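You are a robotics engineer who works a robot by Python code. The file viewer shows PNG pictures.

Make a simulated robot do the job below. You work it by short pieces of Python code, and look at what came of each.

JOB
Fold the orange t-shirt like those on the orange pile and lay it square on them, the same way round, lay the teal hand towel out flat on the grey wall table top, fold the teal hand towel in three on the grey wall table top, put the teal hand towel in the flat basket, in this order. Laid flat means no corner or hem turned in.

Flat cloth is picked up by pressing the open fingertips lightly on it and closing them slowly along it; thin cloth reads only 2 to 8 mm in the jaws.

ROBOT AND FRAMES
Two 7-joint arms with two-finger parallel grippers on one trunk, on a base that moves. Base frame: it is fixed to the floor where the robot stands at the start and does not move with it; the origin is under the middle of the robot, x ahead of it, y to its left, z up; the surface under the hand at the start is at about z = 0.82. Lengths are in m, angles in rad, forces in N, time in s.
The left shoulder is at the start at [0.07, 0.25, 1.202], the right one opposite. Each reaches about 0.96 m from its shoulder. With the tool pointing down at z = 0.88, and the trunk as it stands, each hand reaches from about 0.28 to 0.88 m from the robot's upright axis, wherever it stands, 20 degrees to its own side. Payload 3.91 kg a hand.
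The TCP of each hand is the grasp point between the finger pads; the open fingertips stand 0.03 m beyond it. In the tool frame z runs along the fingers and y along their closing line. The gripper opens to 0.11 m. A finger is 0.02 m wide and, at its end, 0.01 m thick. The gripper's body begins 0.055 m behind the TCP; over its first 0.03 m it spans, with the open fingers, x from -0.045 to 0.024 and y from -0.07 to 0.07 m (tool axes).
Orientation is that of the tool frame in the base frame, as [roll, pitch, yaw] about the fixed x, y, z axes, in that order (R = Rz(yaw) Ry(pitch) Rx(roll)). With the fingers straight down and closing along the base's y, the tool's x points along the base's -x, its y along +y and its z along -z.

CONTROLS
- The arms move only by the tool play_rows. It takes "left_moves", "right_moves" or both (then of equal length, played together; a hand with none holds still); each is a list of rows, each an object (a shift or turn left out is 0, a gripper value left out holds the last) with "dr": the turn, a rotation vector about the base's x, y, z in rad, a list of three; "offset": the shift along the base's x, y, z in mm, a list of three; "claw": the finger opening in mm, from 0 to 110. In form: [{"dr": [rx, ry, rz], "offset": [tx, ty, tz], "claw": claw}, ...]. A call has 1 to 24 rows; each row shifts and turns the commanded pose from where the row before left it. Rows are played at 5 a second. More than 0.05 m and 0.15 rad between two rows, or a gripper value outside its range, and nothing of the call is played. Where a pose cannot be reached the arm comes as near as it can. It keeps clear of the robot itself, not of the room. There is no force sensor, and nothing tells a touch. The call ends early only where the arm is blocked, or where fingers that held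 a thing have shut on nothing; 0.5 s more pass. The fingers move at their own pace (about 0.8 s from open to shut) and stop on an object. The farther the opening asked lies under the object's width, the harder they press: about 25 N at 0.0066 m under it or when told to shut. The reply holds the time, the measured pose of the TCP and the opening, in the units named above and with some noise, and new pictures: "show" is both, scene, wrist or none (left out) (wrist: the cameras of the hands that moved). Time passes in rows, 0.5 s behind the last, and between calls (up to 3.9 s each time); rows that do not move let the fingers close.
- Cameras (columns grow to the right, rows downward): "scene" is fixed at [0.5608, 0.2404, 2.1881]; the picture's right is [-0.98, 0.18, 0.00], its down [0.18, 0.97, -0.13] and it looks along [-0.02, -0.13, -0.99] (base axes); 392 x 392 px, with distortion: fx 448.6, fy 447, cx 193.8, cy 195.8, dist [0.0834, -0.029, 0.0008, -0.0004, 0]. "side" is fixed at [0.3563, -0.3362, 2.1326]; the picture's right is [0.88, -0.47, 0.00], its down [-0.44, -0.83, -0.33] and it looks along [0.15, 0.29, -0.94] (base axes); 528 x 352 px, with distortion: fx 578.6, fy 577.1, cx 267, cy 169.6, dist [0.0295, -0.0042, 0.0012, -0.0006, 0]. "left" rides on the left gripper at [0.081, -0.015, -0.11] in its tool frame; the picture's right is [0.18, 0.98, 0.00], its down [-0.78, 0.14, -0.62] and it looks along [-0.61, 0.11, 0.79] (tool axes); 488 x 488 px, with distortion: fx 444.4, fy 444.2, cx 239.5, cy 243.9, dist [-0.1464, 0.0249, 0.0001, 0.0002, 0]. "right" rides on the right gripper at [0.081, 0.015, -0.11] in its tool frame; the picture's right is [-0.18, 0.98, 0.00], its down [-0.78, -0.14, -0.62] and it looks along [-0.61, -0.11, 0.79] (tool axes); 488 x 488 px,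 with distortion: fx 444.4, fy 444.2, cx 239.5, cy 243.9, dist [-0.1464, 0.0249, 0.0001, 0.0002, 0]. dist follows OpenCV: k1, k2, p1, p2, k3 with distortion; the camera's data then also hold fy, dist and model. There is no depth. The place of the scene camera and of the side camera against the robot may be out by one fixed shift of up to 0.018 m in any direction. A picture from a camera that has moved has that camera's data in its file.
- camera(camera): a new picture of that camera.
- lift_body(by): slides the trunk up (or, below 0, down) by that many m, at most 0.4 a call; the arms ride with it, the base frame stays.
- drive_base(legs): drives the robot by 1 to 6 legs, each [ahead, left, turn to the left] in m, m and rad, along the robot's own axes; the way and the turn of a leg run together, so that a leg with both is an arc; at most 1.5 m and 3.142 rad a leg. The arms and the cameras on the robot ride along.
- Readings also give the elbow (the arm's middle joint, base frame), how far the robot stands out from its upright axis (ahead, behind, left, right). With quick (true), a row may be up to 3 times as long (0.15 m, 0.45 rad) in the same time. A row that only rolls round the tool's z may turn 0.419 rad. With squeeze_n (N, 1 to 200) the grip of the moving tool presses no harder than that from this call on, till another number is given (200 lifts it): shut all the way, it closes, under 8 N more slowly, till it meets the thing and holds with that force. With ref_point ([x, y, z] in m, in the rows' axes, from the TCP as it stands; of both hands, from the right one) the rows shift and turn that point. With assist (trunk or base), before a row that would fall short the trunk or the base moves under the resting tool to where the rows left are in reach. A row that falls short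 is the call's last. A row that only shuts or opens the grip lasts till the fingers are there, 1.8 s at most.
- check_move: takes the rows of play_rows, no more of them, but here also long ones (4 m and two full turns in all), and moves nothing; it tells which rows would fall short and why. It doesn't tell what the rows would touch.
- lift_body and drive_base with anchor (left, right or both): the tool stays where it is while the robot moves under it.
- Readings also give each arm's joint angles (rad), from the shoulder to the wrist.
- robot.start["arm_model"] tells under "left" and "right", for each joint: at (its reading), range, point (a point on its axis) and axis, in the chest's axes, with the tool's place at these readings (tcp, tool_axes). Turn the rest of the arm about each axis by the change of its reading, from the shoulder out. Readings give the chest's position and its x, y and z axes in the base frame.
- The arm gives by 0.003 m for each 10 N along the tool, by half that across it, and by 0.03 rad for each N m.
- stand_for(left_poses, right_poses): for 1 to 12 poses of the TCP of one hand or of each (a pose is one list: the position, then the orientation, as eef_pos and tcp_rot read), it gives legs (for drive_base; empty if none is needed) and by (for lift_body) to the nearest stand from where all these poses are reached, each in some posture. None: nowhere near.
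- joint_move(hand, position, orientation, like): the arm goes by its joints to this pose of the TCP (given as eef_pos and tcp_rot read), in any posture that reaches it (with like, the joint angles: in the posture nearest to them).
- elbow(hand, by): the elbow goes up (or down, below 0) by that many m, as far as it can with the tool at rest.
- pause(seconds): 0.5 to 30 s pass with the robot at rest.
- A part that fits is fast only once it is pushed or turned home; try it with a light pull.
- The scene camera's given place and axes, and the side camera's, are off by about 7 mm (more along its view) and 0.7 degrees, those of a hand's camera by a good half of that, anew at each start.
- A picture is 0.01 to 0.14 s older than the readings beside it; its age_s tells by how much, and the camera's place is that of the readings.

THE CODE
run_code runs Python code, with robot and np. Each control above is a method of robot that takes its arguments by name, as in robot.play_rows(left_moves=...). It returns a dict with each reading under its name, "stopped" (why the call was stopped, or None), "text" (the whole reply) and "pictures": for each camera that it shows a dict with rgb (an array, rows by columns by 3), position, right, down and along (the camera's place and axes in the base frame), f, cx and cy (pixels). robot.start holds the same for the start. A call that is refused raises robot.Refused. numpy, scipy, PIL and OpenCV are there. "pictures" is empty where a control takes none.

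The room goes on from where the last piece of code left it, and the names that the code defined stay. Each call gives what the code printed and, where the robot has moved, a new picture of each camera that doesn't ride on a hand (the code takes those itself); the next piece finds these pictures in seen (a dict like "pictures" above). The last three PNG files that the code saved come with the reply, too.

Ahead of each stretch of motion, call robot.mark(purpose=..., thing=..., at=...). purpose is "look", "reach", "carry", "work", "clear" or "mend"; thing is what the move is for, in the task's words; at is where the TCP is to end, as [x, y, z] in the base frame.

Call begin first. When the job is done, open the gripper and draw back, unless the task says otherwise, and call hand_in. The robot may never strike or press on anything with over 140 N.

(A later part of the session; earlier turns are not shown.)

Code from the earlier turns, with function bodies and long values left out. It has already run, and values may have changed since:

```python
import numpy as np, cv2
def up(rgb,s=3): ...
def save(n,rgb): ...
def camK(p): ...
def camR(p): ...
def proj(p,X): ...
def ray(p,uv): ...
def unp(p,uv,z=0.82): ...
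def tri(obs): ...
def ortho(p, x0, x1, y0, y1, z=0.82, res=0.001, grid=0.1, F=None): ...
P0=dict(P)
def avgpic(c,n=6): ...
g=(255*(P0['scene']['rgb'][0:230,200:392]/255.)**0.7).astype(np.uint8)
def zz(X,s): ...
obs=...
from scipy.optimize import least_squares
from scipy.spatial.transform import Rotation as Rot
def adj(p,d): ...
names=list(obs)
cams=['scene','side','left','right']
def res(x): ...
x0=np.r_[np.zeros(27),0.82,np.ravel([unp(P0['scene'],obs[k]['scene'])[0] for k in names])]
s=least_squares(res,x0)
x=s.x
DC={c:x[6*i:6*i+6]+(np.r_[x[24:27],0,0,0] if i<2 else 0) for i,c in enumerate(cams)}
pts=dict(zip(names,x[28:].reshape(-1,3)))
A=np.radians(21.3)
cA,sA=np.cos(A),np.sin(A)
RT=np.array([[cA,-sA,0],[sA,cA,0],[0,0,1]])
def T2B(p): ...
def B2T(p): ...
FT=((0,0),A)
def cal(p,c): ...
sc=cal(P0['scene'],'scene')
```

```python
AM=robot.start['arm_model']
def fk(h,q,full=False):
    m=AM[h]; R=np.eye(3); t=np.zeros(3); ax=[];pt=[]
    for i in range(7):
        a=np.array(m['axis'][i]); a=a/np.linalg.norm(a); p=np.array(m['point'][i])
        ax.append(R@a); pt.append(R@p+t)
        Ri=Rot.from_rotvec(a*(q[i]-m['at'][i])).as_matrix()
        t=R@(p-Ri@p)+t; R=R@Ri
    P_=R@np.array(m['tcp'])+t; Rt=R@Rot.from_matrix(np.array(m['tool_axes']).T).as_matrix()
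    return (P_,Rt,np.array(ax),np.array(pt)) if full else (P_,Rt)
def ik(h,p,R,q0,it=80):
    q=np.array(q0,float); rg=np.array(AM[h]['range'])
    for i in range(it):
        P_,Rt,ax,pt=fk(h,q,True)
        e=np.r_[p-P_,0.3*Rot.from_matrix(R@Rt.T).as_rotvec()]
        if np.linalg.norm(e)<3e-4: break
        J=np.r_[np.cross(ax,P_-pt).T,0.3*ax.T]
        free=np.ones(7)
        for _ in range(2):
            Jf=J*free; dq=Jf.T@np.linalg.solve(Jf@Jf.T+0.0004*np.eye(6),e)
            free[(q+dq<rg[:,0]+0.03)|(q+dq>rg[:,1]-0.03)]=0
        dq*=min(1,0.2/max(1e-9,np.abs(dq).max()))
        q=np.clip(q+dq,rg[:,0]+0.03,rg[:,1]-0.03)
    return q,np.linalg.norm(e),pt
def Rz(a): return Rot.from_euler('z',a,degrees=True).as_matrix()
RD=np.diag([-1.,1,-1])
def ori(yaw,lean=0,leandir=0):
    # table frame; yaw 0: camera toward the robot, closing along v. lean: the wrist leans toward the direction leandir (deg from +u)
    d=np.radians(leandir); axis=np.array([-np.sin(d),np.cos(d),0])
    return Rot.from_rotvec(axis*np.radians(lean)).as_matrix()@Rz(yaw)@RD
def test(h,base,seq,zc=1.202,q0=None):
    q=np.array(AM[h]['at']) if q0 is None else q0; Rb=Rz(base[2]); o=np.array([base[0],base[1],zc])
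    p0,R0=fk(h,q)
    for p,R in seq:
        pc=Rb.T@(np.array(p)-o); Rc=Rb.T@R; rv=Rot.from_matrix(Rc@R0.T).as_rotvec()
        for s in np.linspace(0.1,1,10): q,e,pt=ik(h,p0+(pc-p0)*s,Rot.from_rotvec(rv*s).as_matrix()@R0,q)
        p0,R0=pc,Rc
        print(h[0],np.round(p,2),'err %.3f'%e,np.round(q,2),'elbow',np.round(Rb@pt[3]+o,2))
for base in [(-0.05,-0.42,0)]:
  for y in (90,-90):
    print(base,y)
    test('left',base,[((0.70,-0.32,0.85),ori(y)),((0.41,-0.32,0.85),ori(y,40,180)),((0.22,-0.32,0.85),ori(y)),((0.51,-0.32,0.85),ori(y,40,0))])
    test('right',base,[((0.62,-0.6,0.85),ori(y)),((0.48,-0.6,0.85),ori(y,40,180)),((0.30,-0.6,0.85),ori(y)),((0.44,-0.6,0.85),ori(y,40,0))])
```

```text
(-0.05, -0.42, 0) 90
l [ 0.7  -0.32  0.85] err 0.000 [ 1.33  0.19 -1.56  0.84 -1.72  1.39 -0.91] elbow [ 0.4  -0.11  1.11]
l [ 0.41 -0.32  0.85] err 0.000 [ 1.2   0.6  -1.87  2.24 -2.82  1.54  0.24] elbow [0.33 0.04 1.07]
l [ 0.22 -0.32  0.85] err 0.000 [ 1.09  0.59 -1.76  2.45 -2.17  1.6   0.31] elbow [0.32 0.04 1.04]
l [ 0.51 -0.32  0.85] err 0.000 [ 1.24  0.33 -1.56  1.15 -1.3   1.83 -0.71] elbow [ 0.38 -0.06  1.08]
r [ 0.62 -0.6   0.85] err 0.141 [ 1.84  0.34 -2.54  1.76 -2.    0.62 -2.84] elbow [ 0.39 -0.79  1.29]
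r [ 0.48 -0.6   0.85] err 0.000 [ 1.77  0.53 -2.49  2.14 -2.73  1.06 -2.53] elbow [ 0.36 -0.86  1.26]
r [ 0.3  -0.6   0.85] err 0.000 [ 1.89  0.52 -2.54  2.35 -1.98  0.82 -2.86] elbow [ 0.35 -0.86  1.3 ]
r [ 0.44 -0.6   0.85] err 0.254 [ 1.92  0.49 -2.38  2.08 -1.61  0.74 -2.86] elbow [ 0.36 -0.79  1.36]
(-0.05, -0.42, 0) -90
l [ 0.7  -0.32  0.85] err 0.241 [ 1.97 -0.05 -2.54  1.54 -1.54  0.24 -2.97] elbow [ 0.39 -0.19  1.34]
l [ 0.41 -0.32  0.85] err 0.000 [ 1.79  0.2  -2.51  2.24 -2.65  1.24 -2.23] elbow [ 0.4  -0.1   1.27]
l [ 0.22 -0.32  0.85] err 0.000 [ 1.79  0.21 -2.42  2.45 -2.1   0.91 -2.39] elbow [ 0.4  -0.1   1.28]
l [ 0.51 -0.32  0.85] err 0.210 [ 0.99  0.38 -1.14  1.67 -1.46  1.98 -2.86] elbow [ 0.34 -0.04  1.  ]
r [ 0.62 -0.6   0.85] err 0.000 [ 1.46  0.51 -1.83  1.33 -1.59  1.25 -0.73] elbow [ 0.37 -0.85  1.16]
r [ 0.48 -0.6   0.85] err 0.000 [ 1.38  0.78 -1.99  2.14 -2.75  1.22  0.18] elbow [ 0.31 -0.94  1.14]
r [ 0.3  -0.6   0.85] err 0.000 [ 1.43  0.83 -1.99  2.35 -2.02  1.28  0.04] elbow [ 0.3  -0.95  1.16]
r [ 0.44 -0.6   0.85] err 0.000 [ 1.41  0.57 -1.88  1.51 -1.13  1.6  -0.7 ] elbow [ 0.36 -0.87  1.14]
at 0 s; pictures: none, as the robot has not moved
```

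```python
LAST=robot.start
def show(r):
    for h in('left','right'):
        p=B2T(r[h+'_eef_pos']); print(h,'T',np.round(p,4),'open',r[h+'_opening'],'q',np.round(r[h+'_joint angles'],2),'elb',np.round(B2T(r[h+'_elbow']),2))
    b=r['robot x, y, heading']; print('t',r['time'],'base',np.round(B2T([b[0],b[1],0])[:2],4),round(np.degrees(b[2]-A),2),'chest z',r['chest position'][2],'stopped',r['stopped'])
def leg_to(u,v,hd):
    b=LAST['robot x, y, heading']; tgt=T2B([u,v,0])[:2]; th=np.radians(hd)+A-b[2]
    c,s=np.cos(b[2]),np.sin(b[2]); d=np.array([[c,s],[-s,c]])@(tgt-np.array(b[:2]))
    if abs(th)>1e-4:
        V=np.array([[np.sin(th),-(1-np.cos(th))],[1-np.cos(th),np.sin(th)]])/th; d=np.linalg.solve(V,d)
    return [float(d[0]),float(d[1]),float(th)]
lg=leg_to(-0.07,-0.41,0); print(lg)
robot.mark(purpose='reach',thing='orange t-shirt',at=T2B([0.573,-0.128,1.083]).tolist())
LAST=robot.drive_base(legs=[lg]); print(LAST['text']); show(LAST)
P1={c:avgpic(c,4) for c in cams}
save('a.png',up(np.hstack([P1['left']['rgb'],P1['right']['rgb']]),1.5))
save('b.png',np.hstack([ortho(P1[c],0.1,0.9,-1.0,-0.1,z=0.823,res=0.00125,F=FT,grid=0.05) for c in('left','right')]))
```

```text
[0.007116020638410125, -0.41724386758375853, 0.3727551306747922]
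time: 6.5
left_eef_pos: [0.5968, 0.167, 1.0828]
left_tcp_rot: [-3.142, -0.002, -2.91]
left_opening: 0.11
left_joint angles: [1.63, 0.801, -1.47, 1.567, -1.531, 1.712, -2.363]
left_elbow: [0.2689, 0.3391, 1.222]
right_eef_pos: [0.521, -0.3678, 1.1549]
right_tcp_rot: [3.138, 0.0, -2.921]
right_opening: 0.11
right_joint angles: [1.939, 0.941, -1.569, 2.15, -1.227, 1.695, -1.904]
right_elbow: [0.4561, -0.731, 1.2931]
trunk travel left (down, up): [-0.637, 0.303]
robot x, y, heading: [0.0281, -0.2527, 0.222]
stands out: [0.7, 0.29, 0.6, 0.63]
chest position: [0.0378, -0.2511, 1.2022]
chest axes: [[0.9746, 0.2238, -0.0039], [-0.2238, 0.9746, 0.0], [0.0038, 0.0009, 1.0]]
stopped in leg 1: the robot was blocked (the scanner: something stands in the base's way); the commanded pose is now the measured one
left T [ 0.6167 -0.0612  1.0828] open 0.11 q [ 1.63  0.8  -1.47  1.57 -1.53  1.71 -2.36] elb [0.37 0.22 1.22]
right T [ 0.3518 -0.5319  1.1549] open 0.11 q [ 1.94  0.94 -1.57  2.15 -1.23  1.7  -1.9 ] elb [ 0.16 -0.85  1.29]
t 6.5 base [-0.0656 -0.2456] -8.58 chest z 1.2022 stopped stopped in leg 1: the robot was blocked (the scanner: something stands in the base's way); the commanded pose is now the measured one
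at 7 s; pictures: scene, side, a.png, b.png
```

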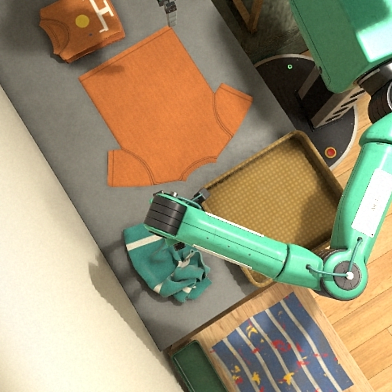

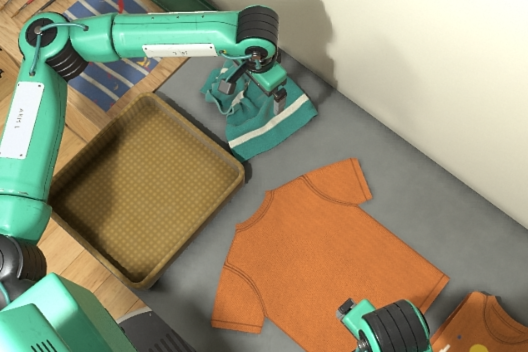

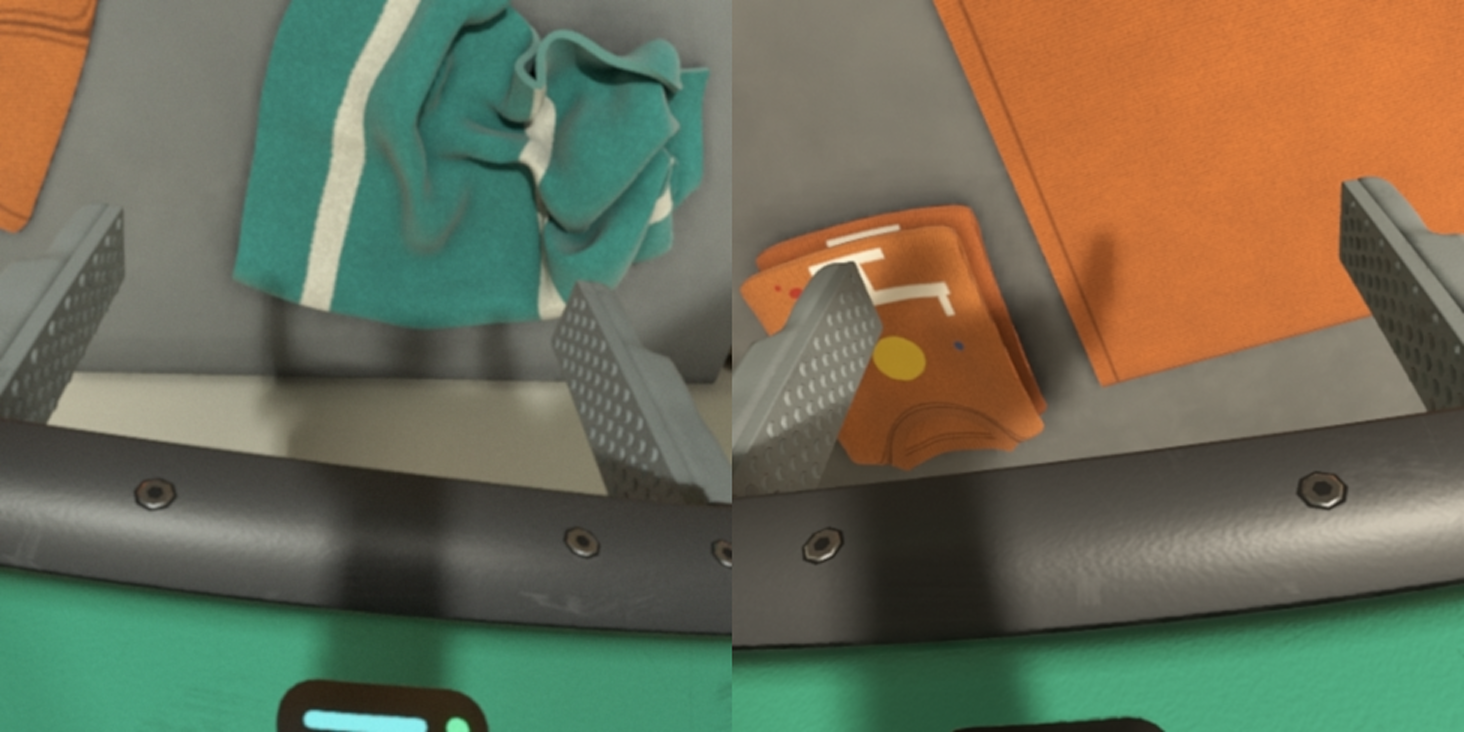

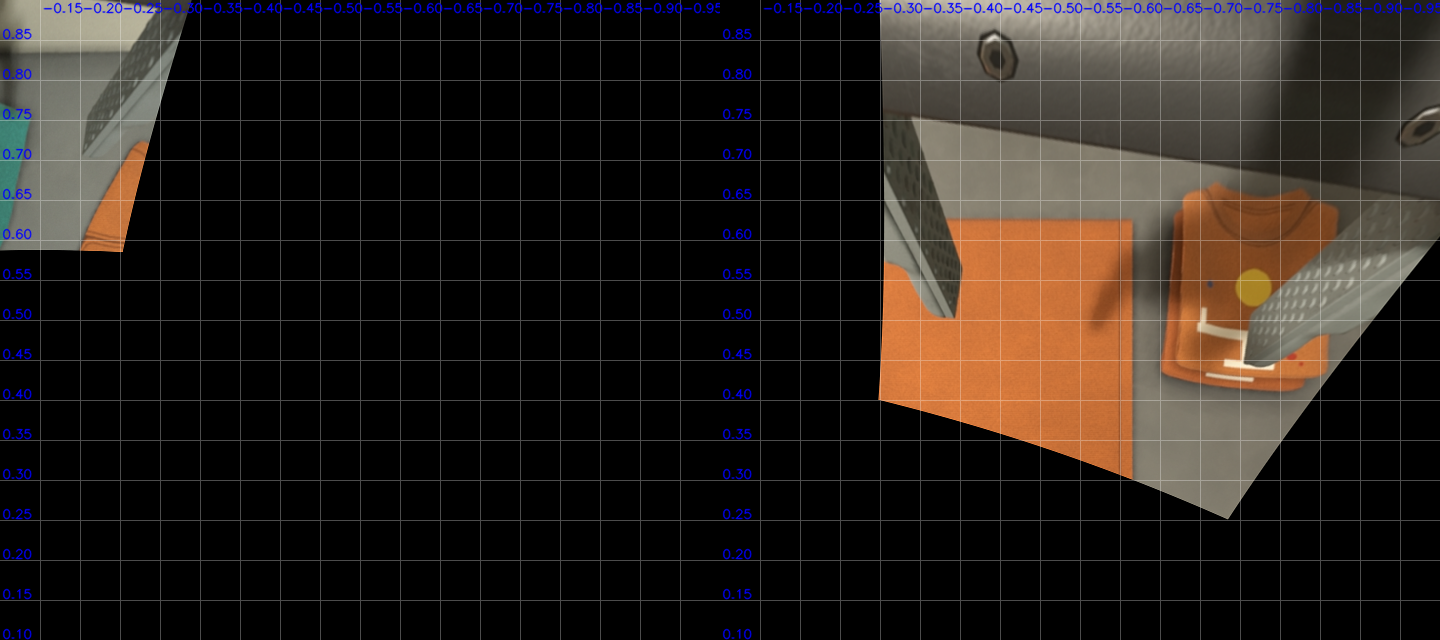

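```python
def blob(p,roi,fn):
    x0,y0,x1,y1=roi; im=p['rgb'][y0:y1,x0:x1].astype(float); w=fn(im); ys,xs=np.mgrid[y0:y1,x0:x1]
    return np.array([(w*xs).sum(),(w*ys).sum()])/w.sum()
fd=lambda im: np.clip((im[...,2]/im[...,0])-0.5*(np.median(im[...,2]/im[...,0])+(im[...,2]/im[...,0]).max()),0,None)
d1=blob(P1['right'],(143,222,160,239),fd); d0=blob(P0['right'],(94,295,108,308),fd)
print(d0,d1)
sc=cal(P1['scene'],'scene'); sd=cal(P1['side'],'side')
X,e=tri([(P1['right'],d1),(P0['right'],d0),(sc,obs['dot']['scene']),(sd,obs['dot']['side'])]); print(B2T(X),e)
X,e=tri([(P1['right'],d1),(P0['right'],d0)]); print(B2T(X),e)
X,e=tri([(P1['right'],zz((1101-732,386),1.5)),(P0['right'],obs['hemF']['right'])]); print('hemF',B2T(X),e)
X,e=tri([(P1['left'],zz((234,279),1.5)),(P0['left'],obs['twC']['left'])]); print('twC',B2T(X),e)
save('a.png',np.hstack([ortho(p,0.38,0.70,-0.90,-0.60,z=0.86,res=0.0005,F=FT,grid=0.02) for p in (P1['right'],sc)]))
save('b.png',up(P1['right']['rgb'][120:330,0:230],5))
save('c.png',up(P1['scene']['rgb'][0:200,200:392],5))
```

```text
[101.20507029 300.155262  ] [150.82748613 230.09508274]
[ 0.5239873  -0.69650162  0.85916512] [array([-0.8,  0.7]), array([-0. ,  0.7]), array([0.6, 0.9]), array([0.3, 0.5])]
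[ 0.52245963 -0.69448067  0.86047506] [array([-0. , -0.2]), array([0.1, 0.1])]
hemF [ 0.62943835 -0.61562491  0.81943116] [array([0.3, 0.7]), array([-0.3, -0.6])]
twC [ 0.74244498 -0.13231007  0.8441115 ] [array([ 0.3, -0.3]), array([-0.1,  0.4])]
at 7 s; pictures: a.png, b.png, c.png
```

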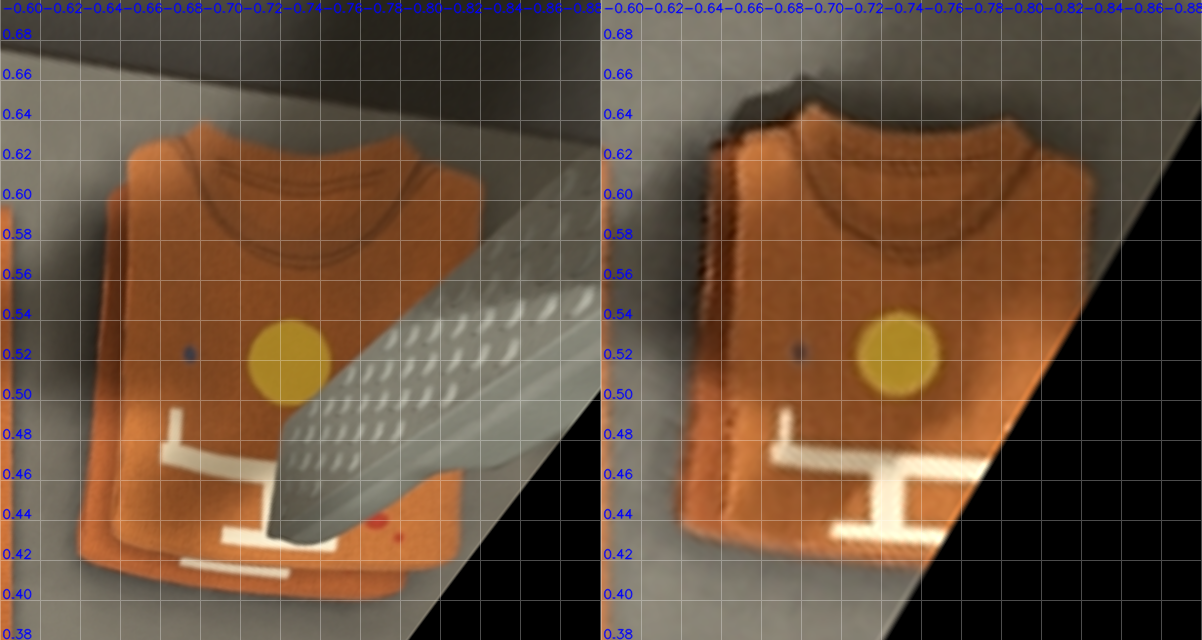

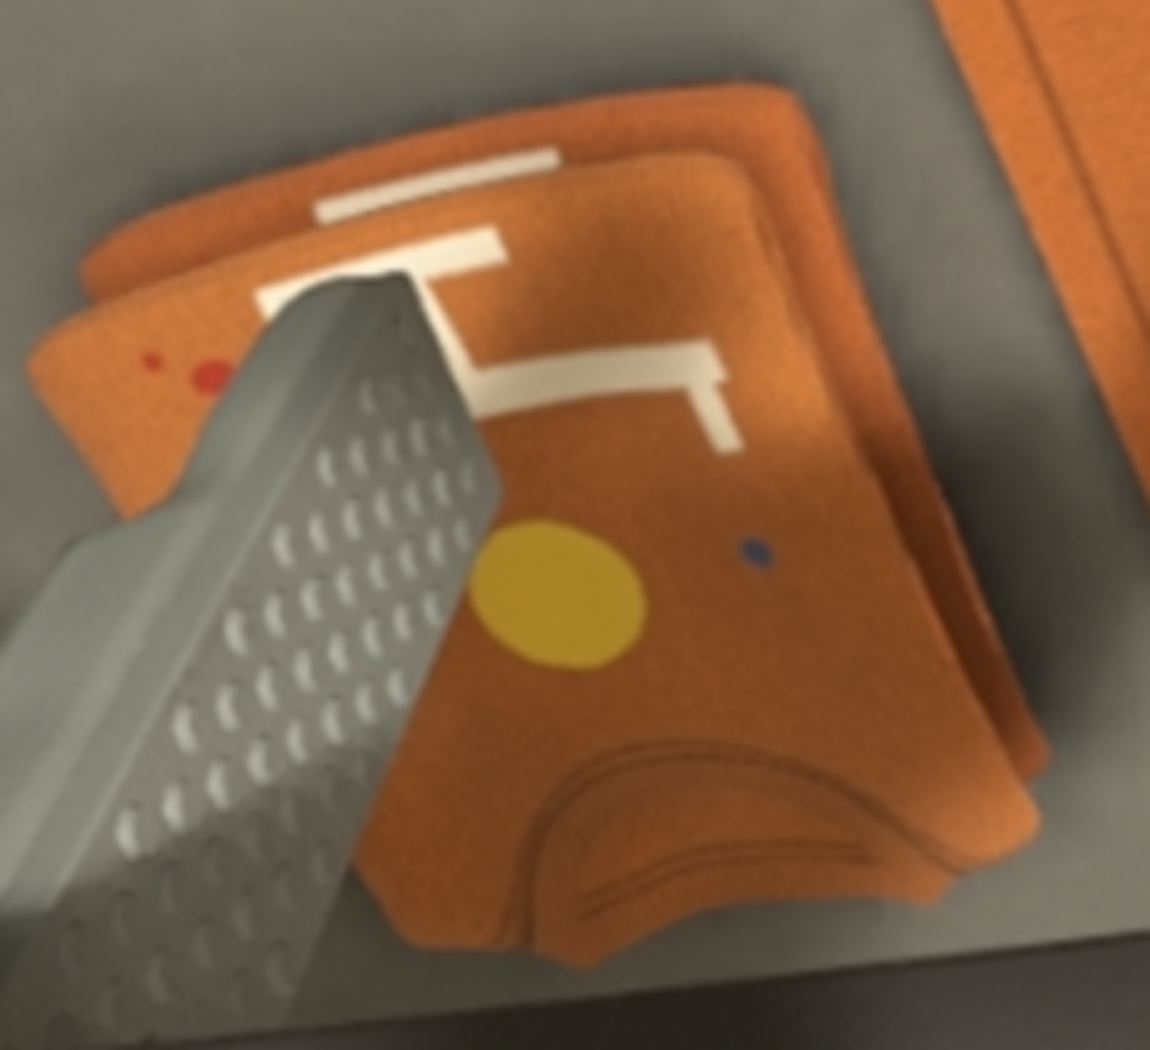

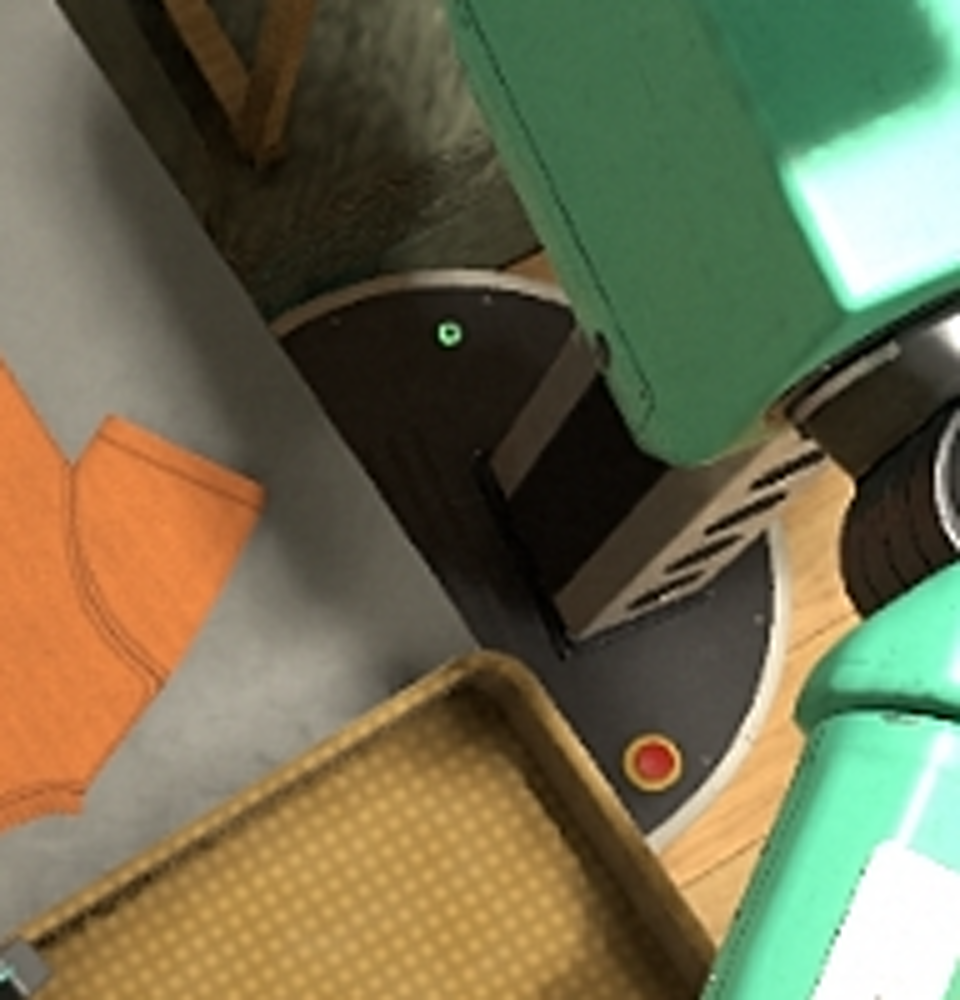

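```python
from scipy.interpolate import CubicSpline, PchipInterpolator
from scipy.spatial.transform import RotationSpline, Slerp
HS=('left','right')
def meas(r,h): return B2T(r[h+'_eef_pos']), RT.T@Rot.from_euler('xyz',r[h+'_tcp_rot']).as_matrix()
CMD={}
def sync():
    for h in HS:
        p,R=meas(LAST,h); CMD[h]=[p,R,CMD[h][2] if h in CMD else 110.]
sync()
def path(h,wps,n,ease=True,start=None,ts=None):
    # wps: list of (pos,R or None,claw or None); gives n poses
    cur=list(CMD[h] if start is None else start); W=[cur]
    for w in wps:
        w=list(w)+[None]*(3-len(w)); W.append([np.array(w[0],float) if w[0] is not None else W[-1][0],w[1] if w[1] is not None else W[-1][1],w[2] if w[2] is not None else W[-1][2]])
    if ts is None:
        d=[max(np.linalg.norm(b[0]-a[0]),0.3*Rot.from_matrix(b[1]@a[1].T).magnitude(),1e-3) for a,b in zip(W,W[1:])]
        t=np.r_[0,np.cumsum(d)]; t/=t[-1]
    else: t=np.r_[0,ts]
    s=np.arange(1,n+1)/n
    if ease: s=0.5*s+0.5*(3*s*s-2*s**3)
    ps=PchipInterpolator(t,np.array([w[0] for w in W]))(s)
    Rs=Slerp(t,Rot.from_matrix([w[1] for w in W]))(np.clip(s,0,1)).as_matrix()
    cs=np.interp(s,t,[w[2] for w in W])
    return [[p,R,c] for p,R,c in zip(ps,Rs,cs)]
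def rows(h,poses):
    out=[]; p0,R0,c0=CMD[h]
    for p,R,c in poses:
        row={'offset':(1000*T2B(p-p0)).tolist(),'dr':T2B(Rot.from_matrix(R@R0.T).as_rotvec()).tolist()}
        if abs(c-c0)>=3 or (c==0 and c0!=0) or (p is poses[-1][0] and abs(c-c0)>0.5): row['claw']=float(np.clip(c,0,110)); c0=c
        out.append(row); p0,R0=p,R
    return out
def args(L,R):
    a={}
    if L: a['left_moves']=rows('left',L)
    if R: a['right_moves']=rows('right',R)
    return a
def check(L=None,R=None):
    a=args(L,R)
    for k,v in a.items(): print(k,'max step',round(max(np.linalg.norm(r['offset']) for r in v),1),round(max(np.linalg.norm(r['dr']) for r in v),3))
    t=robot.check_move(**a)['text']; print(t); return t
def play(L=None,R=None,**kw):
    global LAST
    LAST=robot.play_rows(**args(L,R),**kw)
    for h,ps in(('left',L),('right',R)):
        if ps: CMD[h]=list(ps[-1])
    show(LAST)
    for h in HS:
        p,Rm=meas(LAST,h); print('  ',h,'dev mm',np.round(1000*(p-CMD[h][0]),1),'deg',np.round(np.degrees(Rot.from_matrix(Rm@CMD[h][1].T).as_rotvec()),1))
    if LAST['stopped'] or 'short' in LAST['text']: print(LAST['text'].split('chest axes')[-1])
    return LAST
def mark(pur,thing,p): robot.mark(purpose=pur,thing=thing,at=T2B(p).tolist())
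def wr(n=3):
    global W
    W={c:avgpic(c,n) for c in HS}; return W
nS=np.array([0.854,-0.52,0]); eS=np.array([0.699,-0.314,0])
gL=eS-nS*0.019; gR=np.array([0.627-0.019,-0.598,0])
L=path('left',[(gL+[-0.015,0.03,0.94],ori(50),45),(gL+[0,0,0.885],ori(59),32)],15)
R=path('right',[(gR+[-0.03,0.01,0.95],ori(-78),45),(gR+[0,0,0.885],ori(-90),32)],15)
t=check(L,R)
```

```text
left_moves max step 26.9 0.102
right_moves max step 31.7 0.121
every row is in reach
at 7 s; pictures: scene, side
```

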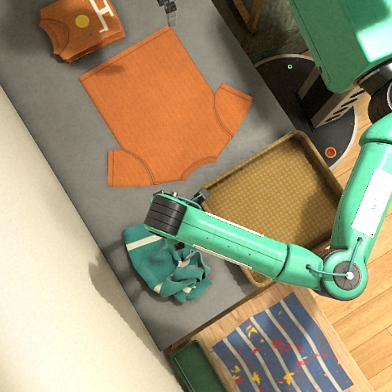

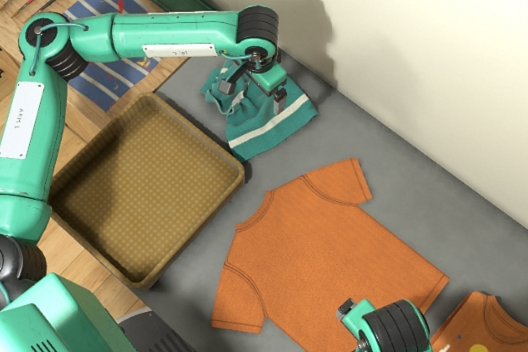

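```python
Lc=[L[-1],[gL+[0,0,0.848],ori(59),0],[np.array([0.55,-0.30,0.95]),ori(90,15,180),0],[np.array([0.43,-0.30,0.86]),ori(121,45,211),0]]
Rc=[R[-1],[gR+[0,0,0.848],ori(-90),0],[np.array([0.55,-0.6,0.89]),ori(-90,15,180),0],[np.array([0.48,-0.6,0.86]),ori(-90,45,180),0]]
t=check(Lc,Rc)
if 'every row' in t:
    mark('reach','orange t-shirt',gL+[0,0,0.85])
    play(L,R); wr()
    save('a.png',up(np.hstack([W['left']['rgb'],W['right']['rgb']]),1.5))
    save('b.png',np.hstack([ortho(W['left'],0.60,0.78,-0.40,-0.22,z=0.822,res=0.0003,F=FT,grid=0.02),ortho(W['right'],0.52,0.70,-0.68,-0.50,z=0.822,res=0.0003,F=FT,grid=0.02)[:600]][0:2]) if False else np.hstack([ortho(W['left'],0.60,0.78,-0.40,-0.22,z=0.822,res=0.0003,F=FT,grid=0.02)[:598],ortho(W['right'],0.52,0.70,-0.68,-0.50,z=0.822,res=0.0003,F=FT,grid=0.02)[:598]]))
```

```text
left_moves max step 320.2 1.17
right_moves max step 377.9 1.42
every row is in reach
left T [ 0.6815 -0.3038  0.8858] open 0.0319 q [ 1.39  0.16 -1.57  0.93 -1.71  1.44 -1.19] elb [ 0.44 -0.02  1.13]
right T [ 0.6073 -0.5979  0.8865] open 0.0319 q [ 1.51  0.59 -1.8   1.25 -1.54  1.3  -1.05] elb [ 0.28 -0.76  1.18]
t 10.8 base [-0.0656 -0.2456] -8.58 chest z 1.2023 stopped None
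   left dev mm [-1.3  0.3  0.8] deg [ 0.1 -0.2  0. ]
   right dev mm [-0.7  0.1  1.5] deg [ 0.1 -0.2  0.1]
at 11 s; pictures: scene, side, a.png, b.png
```

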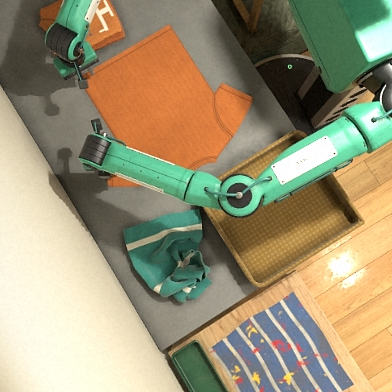

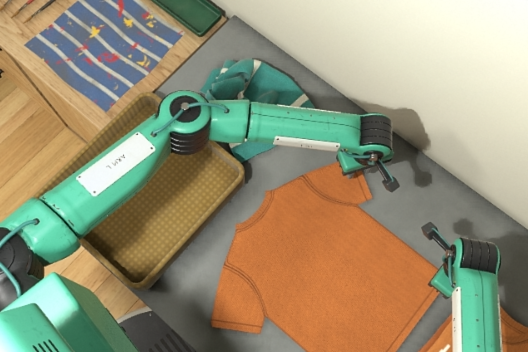

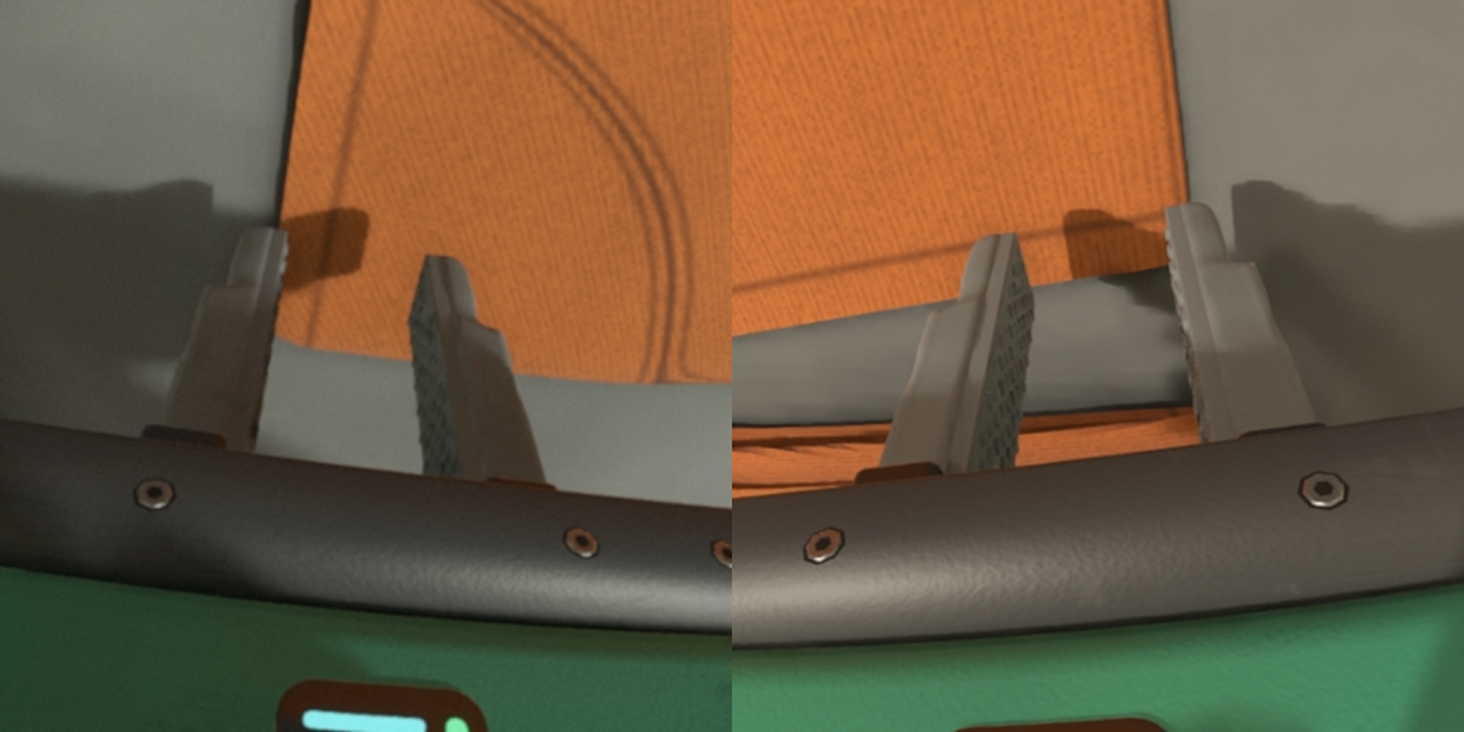

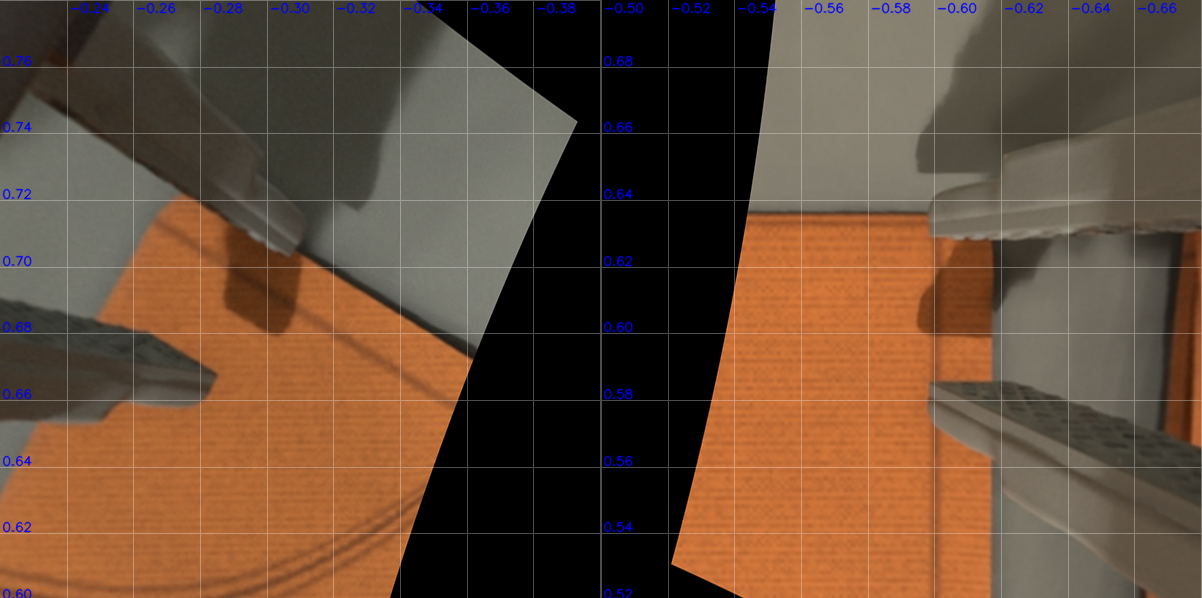

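```python
def toolcam(p,r,h):
    P_=np.array(r[h+'_eef_pos']); R=Rot.from_euler('xyz',r[h+'_tcp_rot']).as_matrix(); q=dict(p)
    q['position']=R.T@(p['position']-P_)
    for k in['right','down','along']: q[k]=R.T@p[k]
    return q
fo={'right':[((0.01,-0.016),(283,234)),((-0.01,-0.016),(302,300)),((0.01,0.016),(433,209)),((0.01,-0.055),(121,262)),((-0.01,-0.055),(150,320)),((0.01,0.055),(610,183)),((-0.01,0.055),(608,256))],
'left':[((0.01,-0.016),(287,231)),((0.01,0.016),(428,256)),((-0.01,0.016),(408,318)),((0.01,-0.055),(122,207)),((-0.01,-0.055),(125,275)),((0.01,0.055),(577,282)),((-0.01,0.055),(552,342))]}
TC={};DW={}
for h in HS:
    TC[h]=toolcam(W[h],LAST,h); print(h,np.round(TC[h]['position'],4))
    X=np.array([[a[0],a[1],0.03] for a,b in fo[h]]); uv=np.array([zz(b,1.5) for a,b in fo[h]])
    print(np.round(proj(TC[h],X)-uv,1).tolist())
    def rs(d):
        XX=X.copy(); XX[:,0]*=d[6]
        return np.r_[((proj(adj(TC[h],d[:6]),XX)-uv)/1.0).ravel(),d[:3]/0.003,d[3:6]/0.005,(d[6]-1)/0.1]
    s=least_squares(rs,np.r_[np.zeros(6),1]); DW[h]=s.x[:6]; print(np.round(s.x,4),np.round(s.fun[:14],1))
def calw(p,h):
    # tool axes from the camera's own told axes
    Rt=camR(p).T@camR(TC[h]); d=DW[h]
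    return adj(p,np.r_[Rt@d[:3],Rt@d[3:]])
def wr(n=3):
    global W
    W={c:calw(avgpic(c,n),c) for c in HS}; return W
def orthoW(p,c,half=0.09,z=0.822,res=0.0003,grid=0.02,marks=()):
    im=ortho(p,c[0]-half,c[0]+half,c[1]-half,c[1]+half,z=z,res=res,F=FT,grid=grid); n=int(2*half/res)-1
    for m in marks: cv2.circle(im,(int((c[1]+half-m[1])/res),int((c[0]+half-m[0])/res)),3,(0,255,0),-1)
    return im[:n,:n]
def tips(h):
    p,R=meas(LAST,h); o=LAST[h+'_opening']/2
    return [p+R@np.array([x,y,0.03]) for x in(-0.01,0.01) for y in(-o-0.01,-o,o,o+0.01)]
wr(); W1=dict(W)
save('b.png',np.hstack([orthoW(W[h],meas(LAST,h)[0],marks=tips(h)) for h in HS]))
```

```text
left [ 0.0813 -0.0148 -0.1111]
[[8.6, -1.4], [3.6, -3.7], [4.4, 0.6], [7.4, -1.9], [6.3, 1.9], [5.6, -3.4], [3.7, -0.6]]
[-2.000e-04  2.000e-03  1.600e-03  1.600e-03 -1.000e-04 -4.300e-03
  9.236e-01] [ 2.1  1.  -2.1 -0.9 -0.4  0.2  0.2  0.  -0.7  0.3  0.8 -0.2  0.2 -0.4]
right [ 0.0811  0.0156 -0.1107]
[[-0.3, 12.9], [-0.2, 14.5], [-11.2, 15.0], [6.5, 12.0], [5.9, 16.1], [-17.7, 15.6], [-17.0, 16.0]]
[-0.0095 -0.0032  0.0079  0.0043 -0.0027 -0.0038  0.8791] [ 1.6 -0.9  0.8 -0.7 -2.1  0.4  0.7 -0.4 -0.8  2.1  0.1  0.4 -0.3 -0.7]
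at 11 s; pictures: b.png
```

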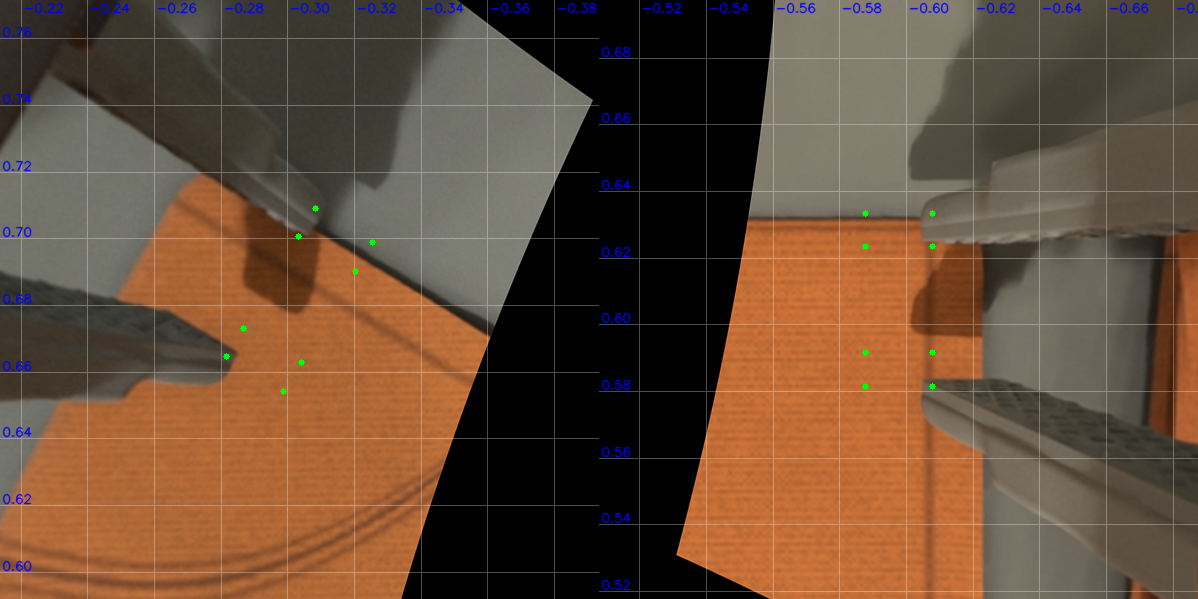

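```python
pR0=calw(P0['right'],'right'); pR1=calw(P1['right'],'right'); pL0=calw(P0['left'],'left'); pL1=calw(P1['left'],'left')
hF=proj(W1['right'],T2B([0.632,-0.623,0.822]))
print(tri([(pR1,zz((1101-732,386),1.5)),(pR0,obs['hemF']['right'])]))
X,e=tri([(pR1,zz((1101-732,386),1.5)),(pR0,obs['hemF']['right']),(W1['right'],hF)]); print('hemF',B2T(X),e)
X,e=tri([(pR1,d1),(pR0,d0)]); print('dot',B2T(X),e)
print('hem corners at .822',B2T(unp(pR1,zz((1101-732,386),1.5),0.822)),B2T(unp(pR0,obs['hemF']['right'],0.822)),B2T(unp(pR0,obs['hemN']['right'],0.822)))
X,e=tri([(pL1,zz((19,233),1.5)),(W1['left'],zz((272,338),1.5))]); print('slF1',B2T(X),e)
print(B2T(unp(pL1,zz((19,233),1.5),0.822)),B2T(unp(W1['left'],zz((272,338),1.5),0.822)))
print('table corner',B2T(unp(pL0,obs['tabC']['left'],0.82)),B2T(unp(pL1,zz((715,383),1.5),0.82)))
```

```text
(array([ 0.81602199, -0.34665009,  0.8189835 ]), [array([0.2, 0.5]), array([-0.2, -0.5])])
hemF [ 0.63169564 -0.61913836  0.82307084] [array([-0.2,  1. ]), array([-1.4,  0.4]), array([-1.2, -6.6])]
dot [ 0.52863798 -0.69696726  0.86033814] [array([-0.1, -0.4]), array([0.2, 0.3])]
hem corners at .822 [[ 0.63108719 -0.61855991  0.822     ]] [[ 0.63277785 -0.61767011  0.822     ]] [[ 0.30089315 -0.61949624  0.822     ]]
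slF1 [ 0.72401876 -0.27147751  0.82060118] [array([-0.2, -2.4]), array([-3.8,  2.6])]
[[ 0.7258356  -0.27104036  0.822     ]] [[ 0.72101331 -0.27311255  0.822     ]]
table corner [[0.83266167 0.21884842 0.82      ]] [[0.82905008 0.21851396 0.82      ]]
at 11 s; pictures: none, as the robot has not moved
```

```python
gL=CMD['left'][0]*[1,1,0]+nS*0.001; gR=CMD['right'][0]*[1,1,0]+[0.004,-0.002,0]
mark('reach','orange t-shirt',gL+[0,0,0.848])
L=path('left',[(gL+[0,0,0.8485],)],5); R=path('right',[(gR+[0,0,0.8485],)],5)
play(L,R); wr()
save('a.png',up(np.hstack([W['left']['rgb'],W['right']['rgb']]),1.5))
```

```text
left T [ 0.6809 -0.3037  0.85  ] open 0.0319 q [ 1.34  0.14 -1.58  0.87 -1.73  1.39 -1.22] elb [ 0.43 -0.03  1.11]
right T [ 0.611  -0.5995  0.8559] open 0.0321 q [ 1.46  0.56 -1.8   1.19 -1.56  1.26 -1.08] elb [ 0.29 -0.75  1.16]
t 12.3 base [-0.0657 -0.2457] -8.58 chest z 1.2026 stopped None
   left dev mm [-2.7  1.   1.5] deg [ 0.1 -0.2 -0.1]
   right dev mm [-1.   0.5  7.4] deg [-0.   0.   0.1]
at 12 s; pictures: scene, side, a.png
```

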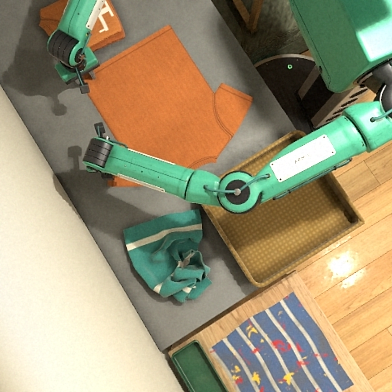

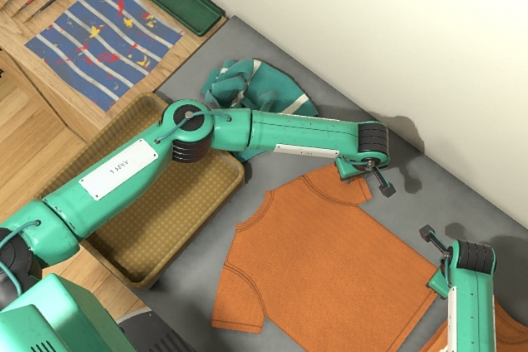

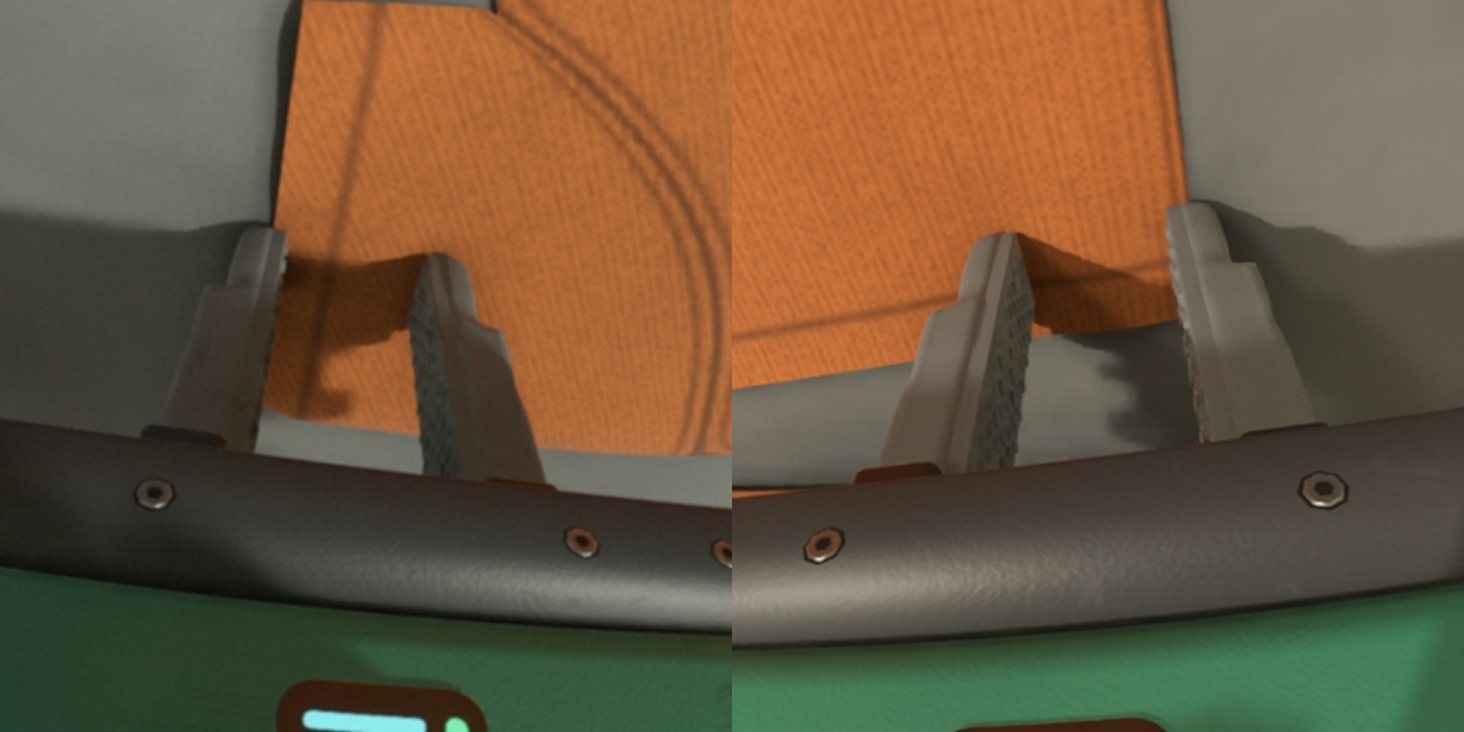

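```python
def pinch(h,z,shift,steps):
    p,R,c=CMD[h]; out=[]; shift=np.array(shift,float)
    for s in steps:
        f=min(1,(c-s)/(c-4)); q=p+shift*f; q[2]=z; out.append([q,R,s])
    return out
mark('reach','orange t-shirt',CMD['left'][0]-nS*0.012)
st=[32,27,22,17,12,6,0,0]
L=pinch('left',0.847,-nS*0.012,st); R=pinch('right',0.852,[-0.012,0,0],st)
play(L,R); wr()
save('a.png',up(np.hstack([W['left']['rgb'],W['right']['rgb']]),1.5))
```

```text
left T [ 0.6717 -0.2985  0.8497] open 0.0055 q [ 1.34  0.18 -1.59  0.95 -1.73  1.39 -1.18] elb [ 0.43 -0.02  1.11]
right T [ 0.5997 -0.599   0.856 ] open 0.0057 q [ 1.46  0.59 -1.81  1.25 -1.57  1.26 -1.05] elb [ 0.28 -0.76  1.16]
t 19.3 base [-0.0656 -0.2456] -8.58 chest z 1.2026 stopped None
   left dev mm [-1.7 -0.1  2.7] deg [ 0.1 -0.3 -0.1]
   right dev mm [-0.3  1.   4. ] deg [-0.1 -0.   0.3]
at 19 s; pictures: scene, side, a.png
```

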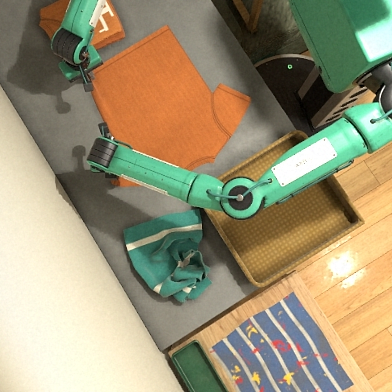

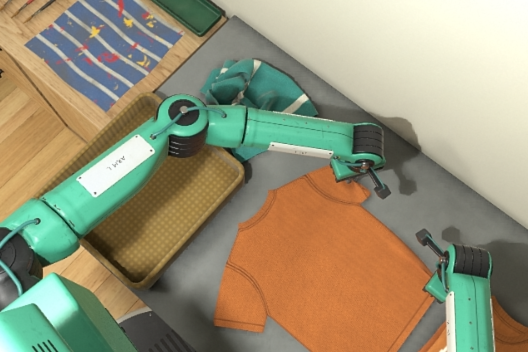

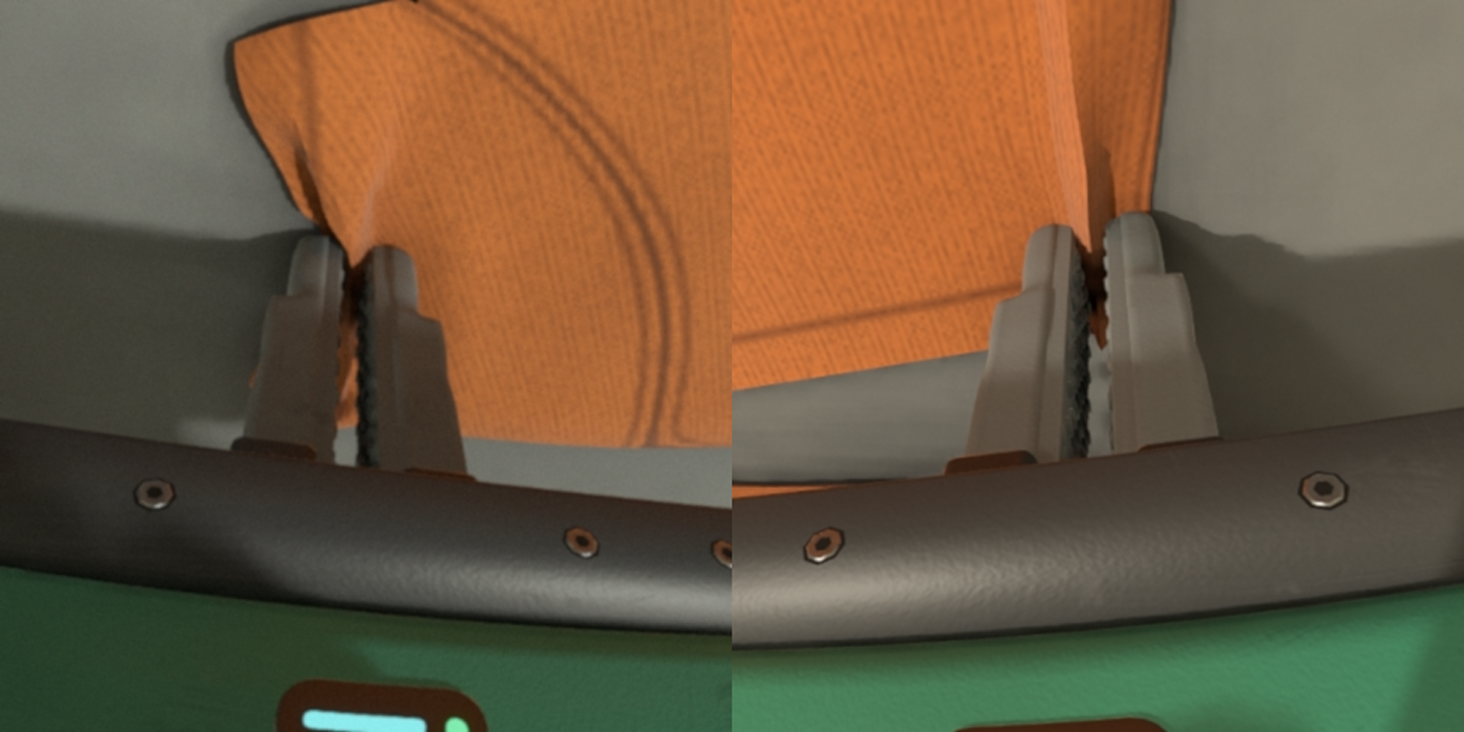

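```python
ZC={'left':0.820,'right':0.826}   # top of one layer of cloth, as each hand reckons
def tip2tcp(t,R): return np.array(t,float)-0.03*R[:,2]
def curtip(h): return CMD[h][0]+0.03*CMD[h][1][:,2]
def foldarc(h,end,peak,yaw0,yaw1,lean,ldir,n,lean0=0,t0=None,ls=0.25):
    t0=curtip(h) if t0 is None else np.array(t0); end=np.array(end,float); out=[]
    for i in range(1,n+1):
        s=i/n; s=0.5*s+0.5*(3*s*s-2*s**3); ph=np.pi*s; f=(1-np.cos(ph))/2
        f=0.75*f+0.25*s
        t=t0+(end-t0)*f; t[2]+=peak*np.sin(ph)
        g=np.clip((s-ls)/(1-ls),0,1)
        R=ori(yaw0+(yaw1-yaw0)*(0.5*f+0.5*s),lean0+(lean-lean0)*g,ldir)
        out.append([tip2tcp(t,R),R,0])
    return out
sc=cal(avgpic('scene',3),'scene')
save('b.png',ortho(sc,0.15,0.78,-0.70,-0.10,z=0.823,res=0.0007,F=FT,grid=0.05))
L=foldarc('left',(0.438,-0.297,ZC['left']+0.016),0.085,59,121,40,211,18)
R=foldarc('right',(0.517,-0.600,ZC['right']+0.014),0.028,-90,-90,40,180,18)
t=check(L,R)
```

```text
left_moves max step 25.0 0.111
right_moves max step 10.3 0.064
every row is in reach
at 19 s; pictures: scene, side, b.png
```

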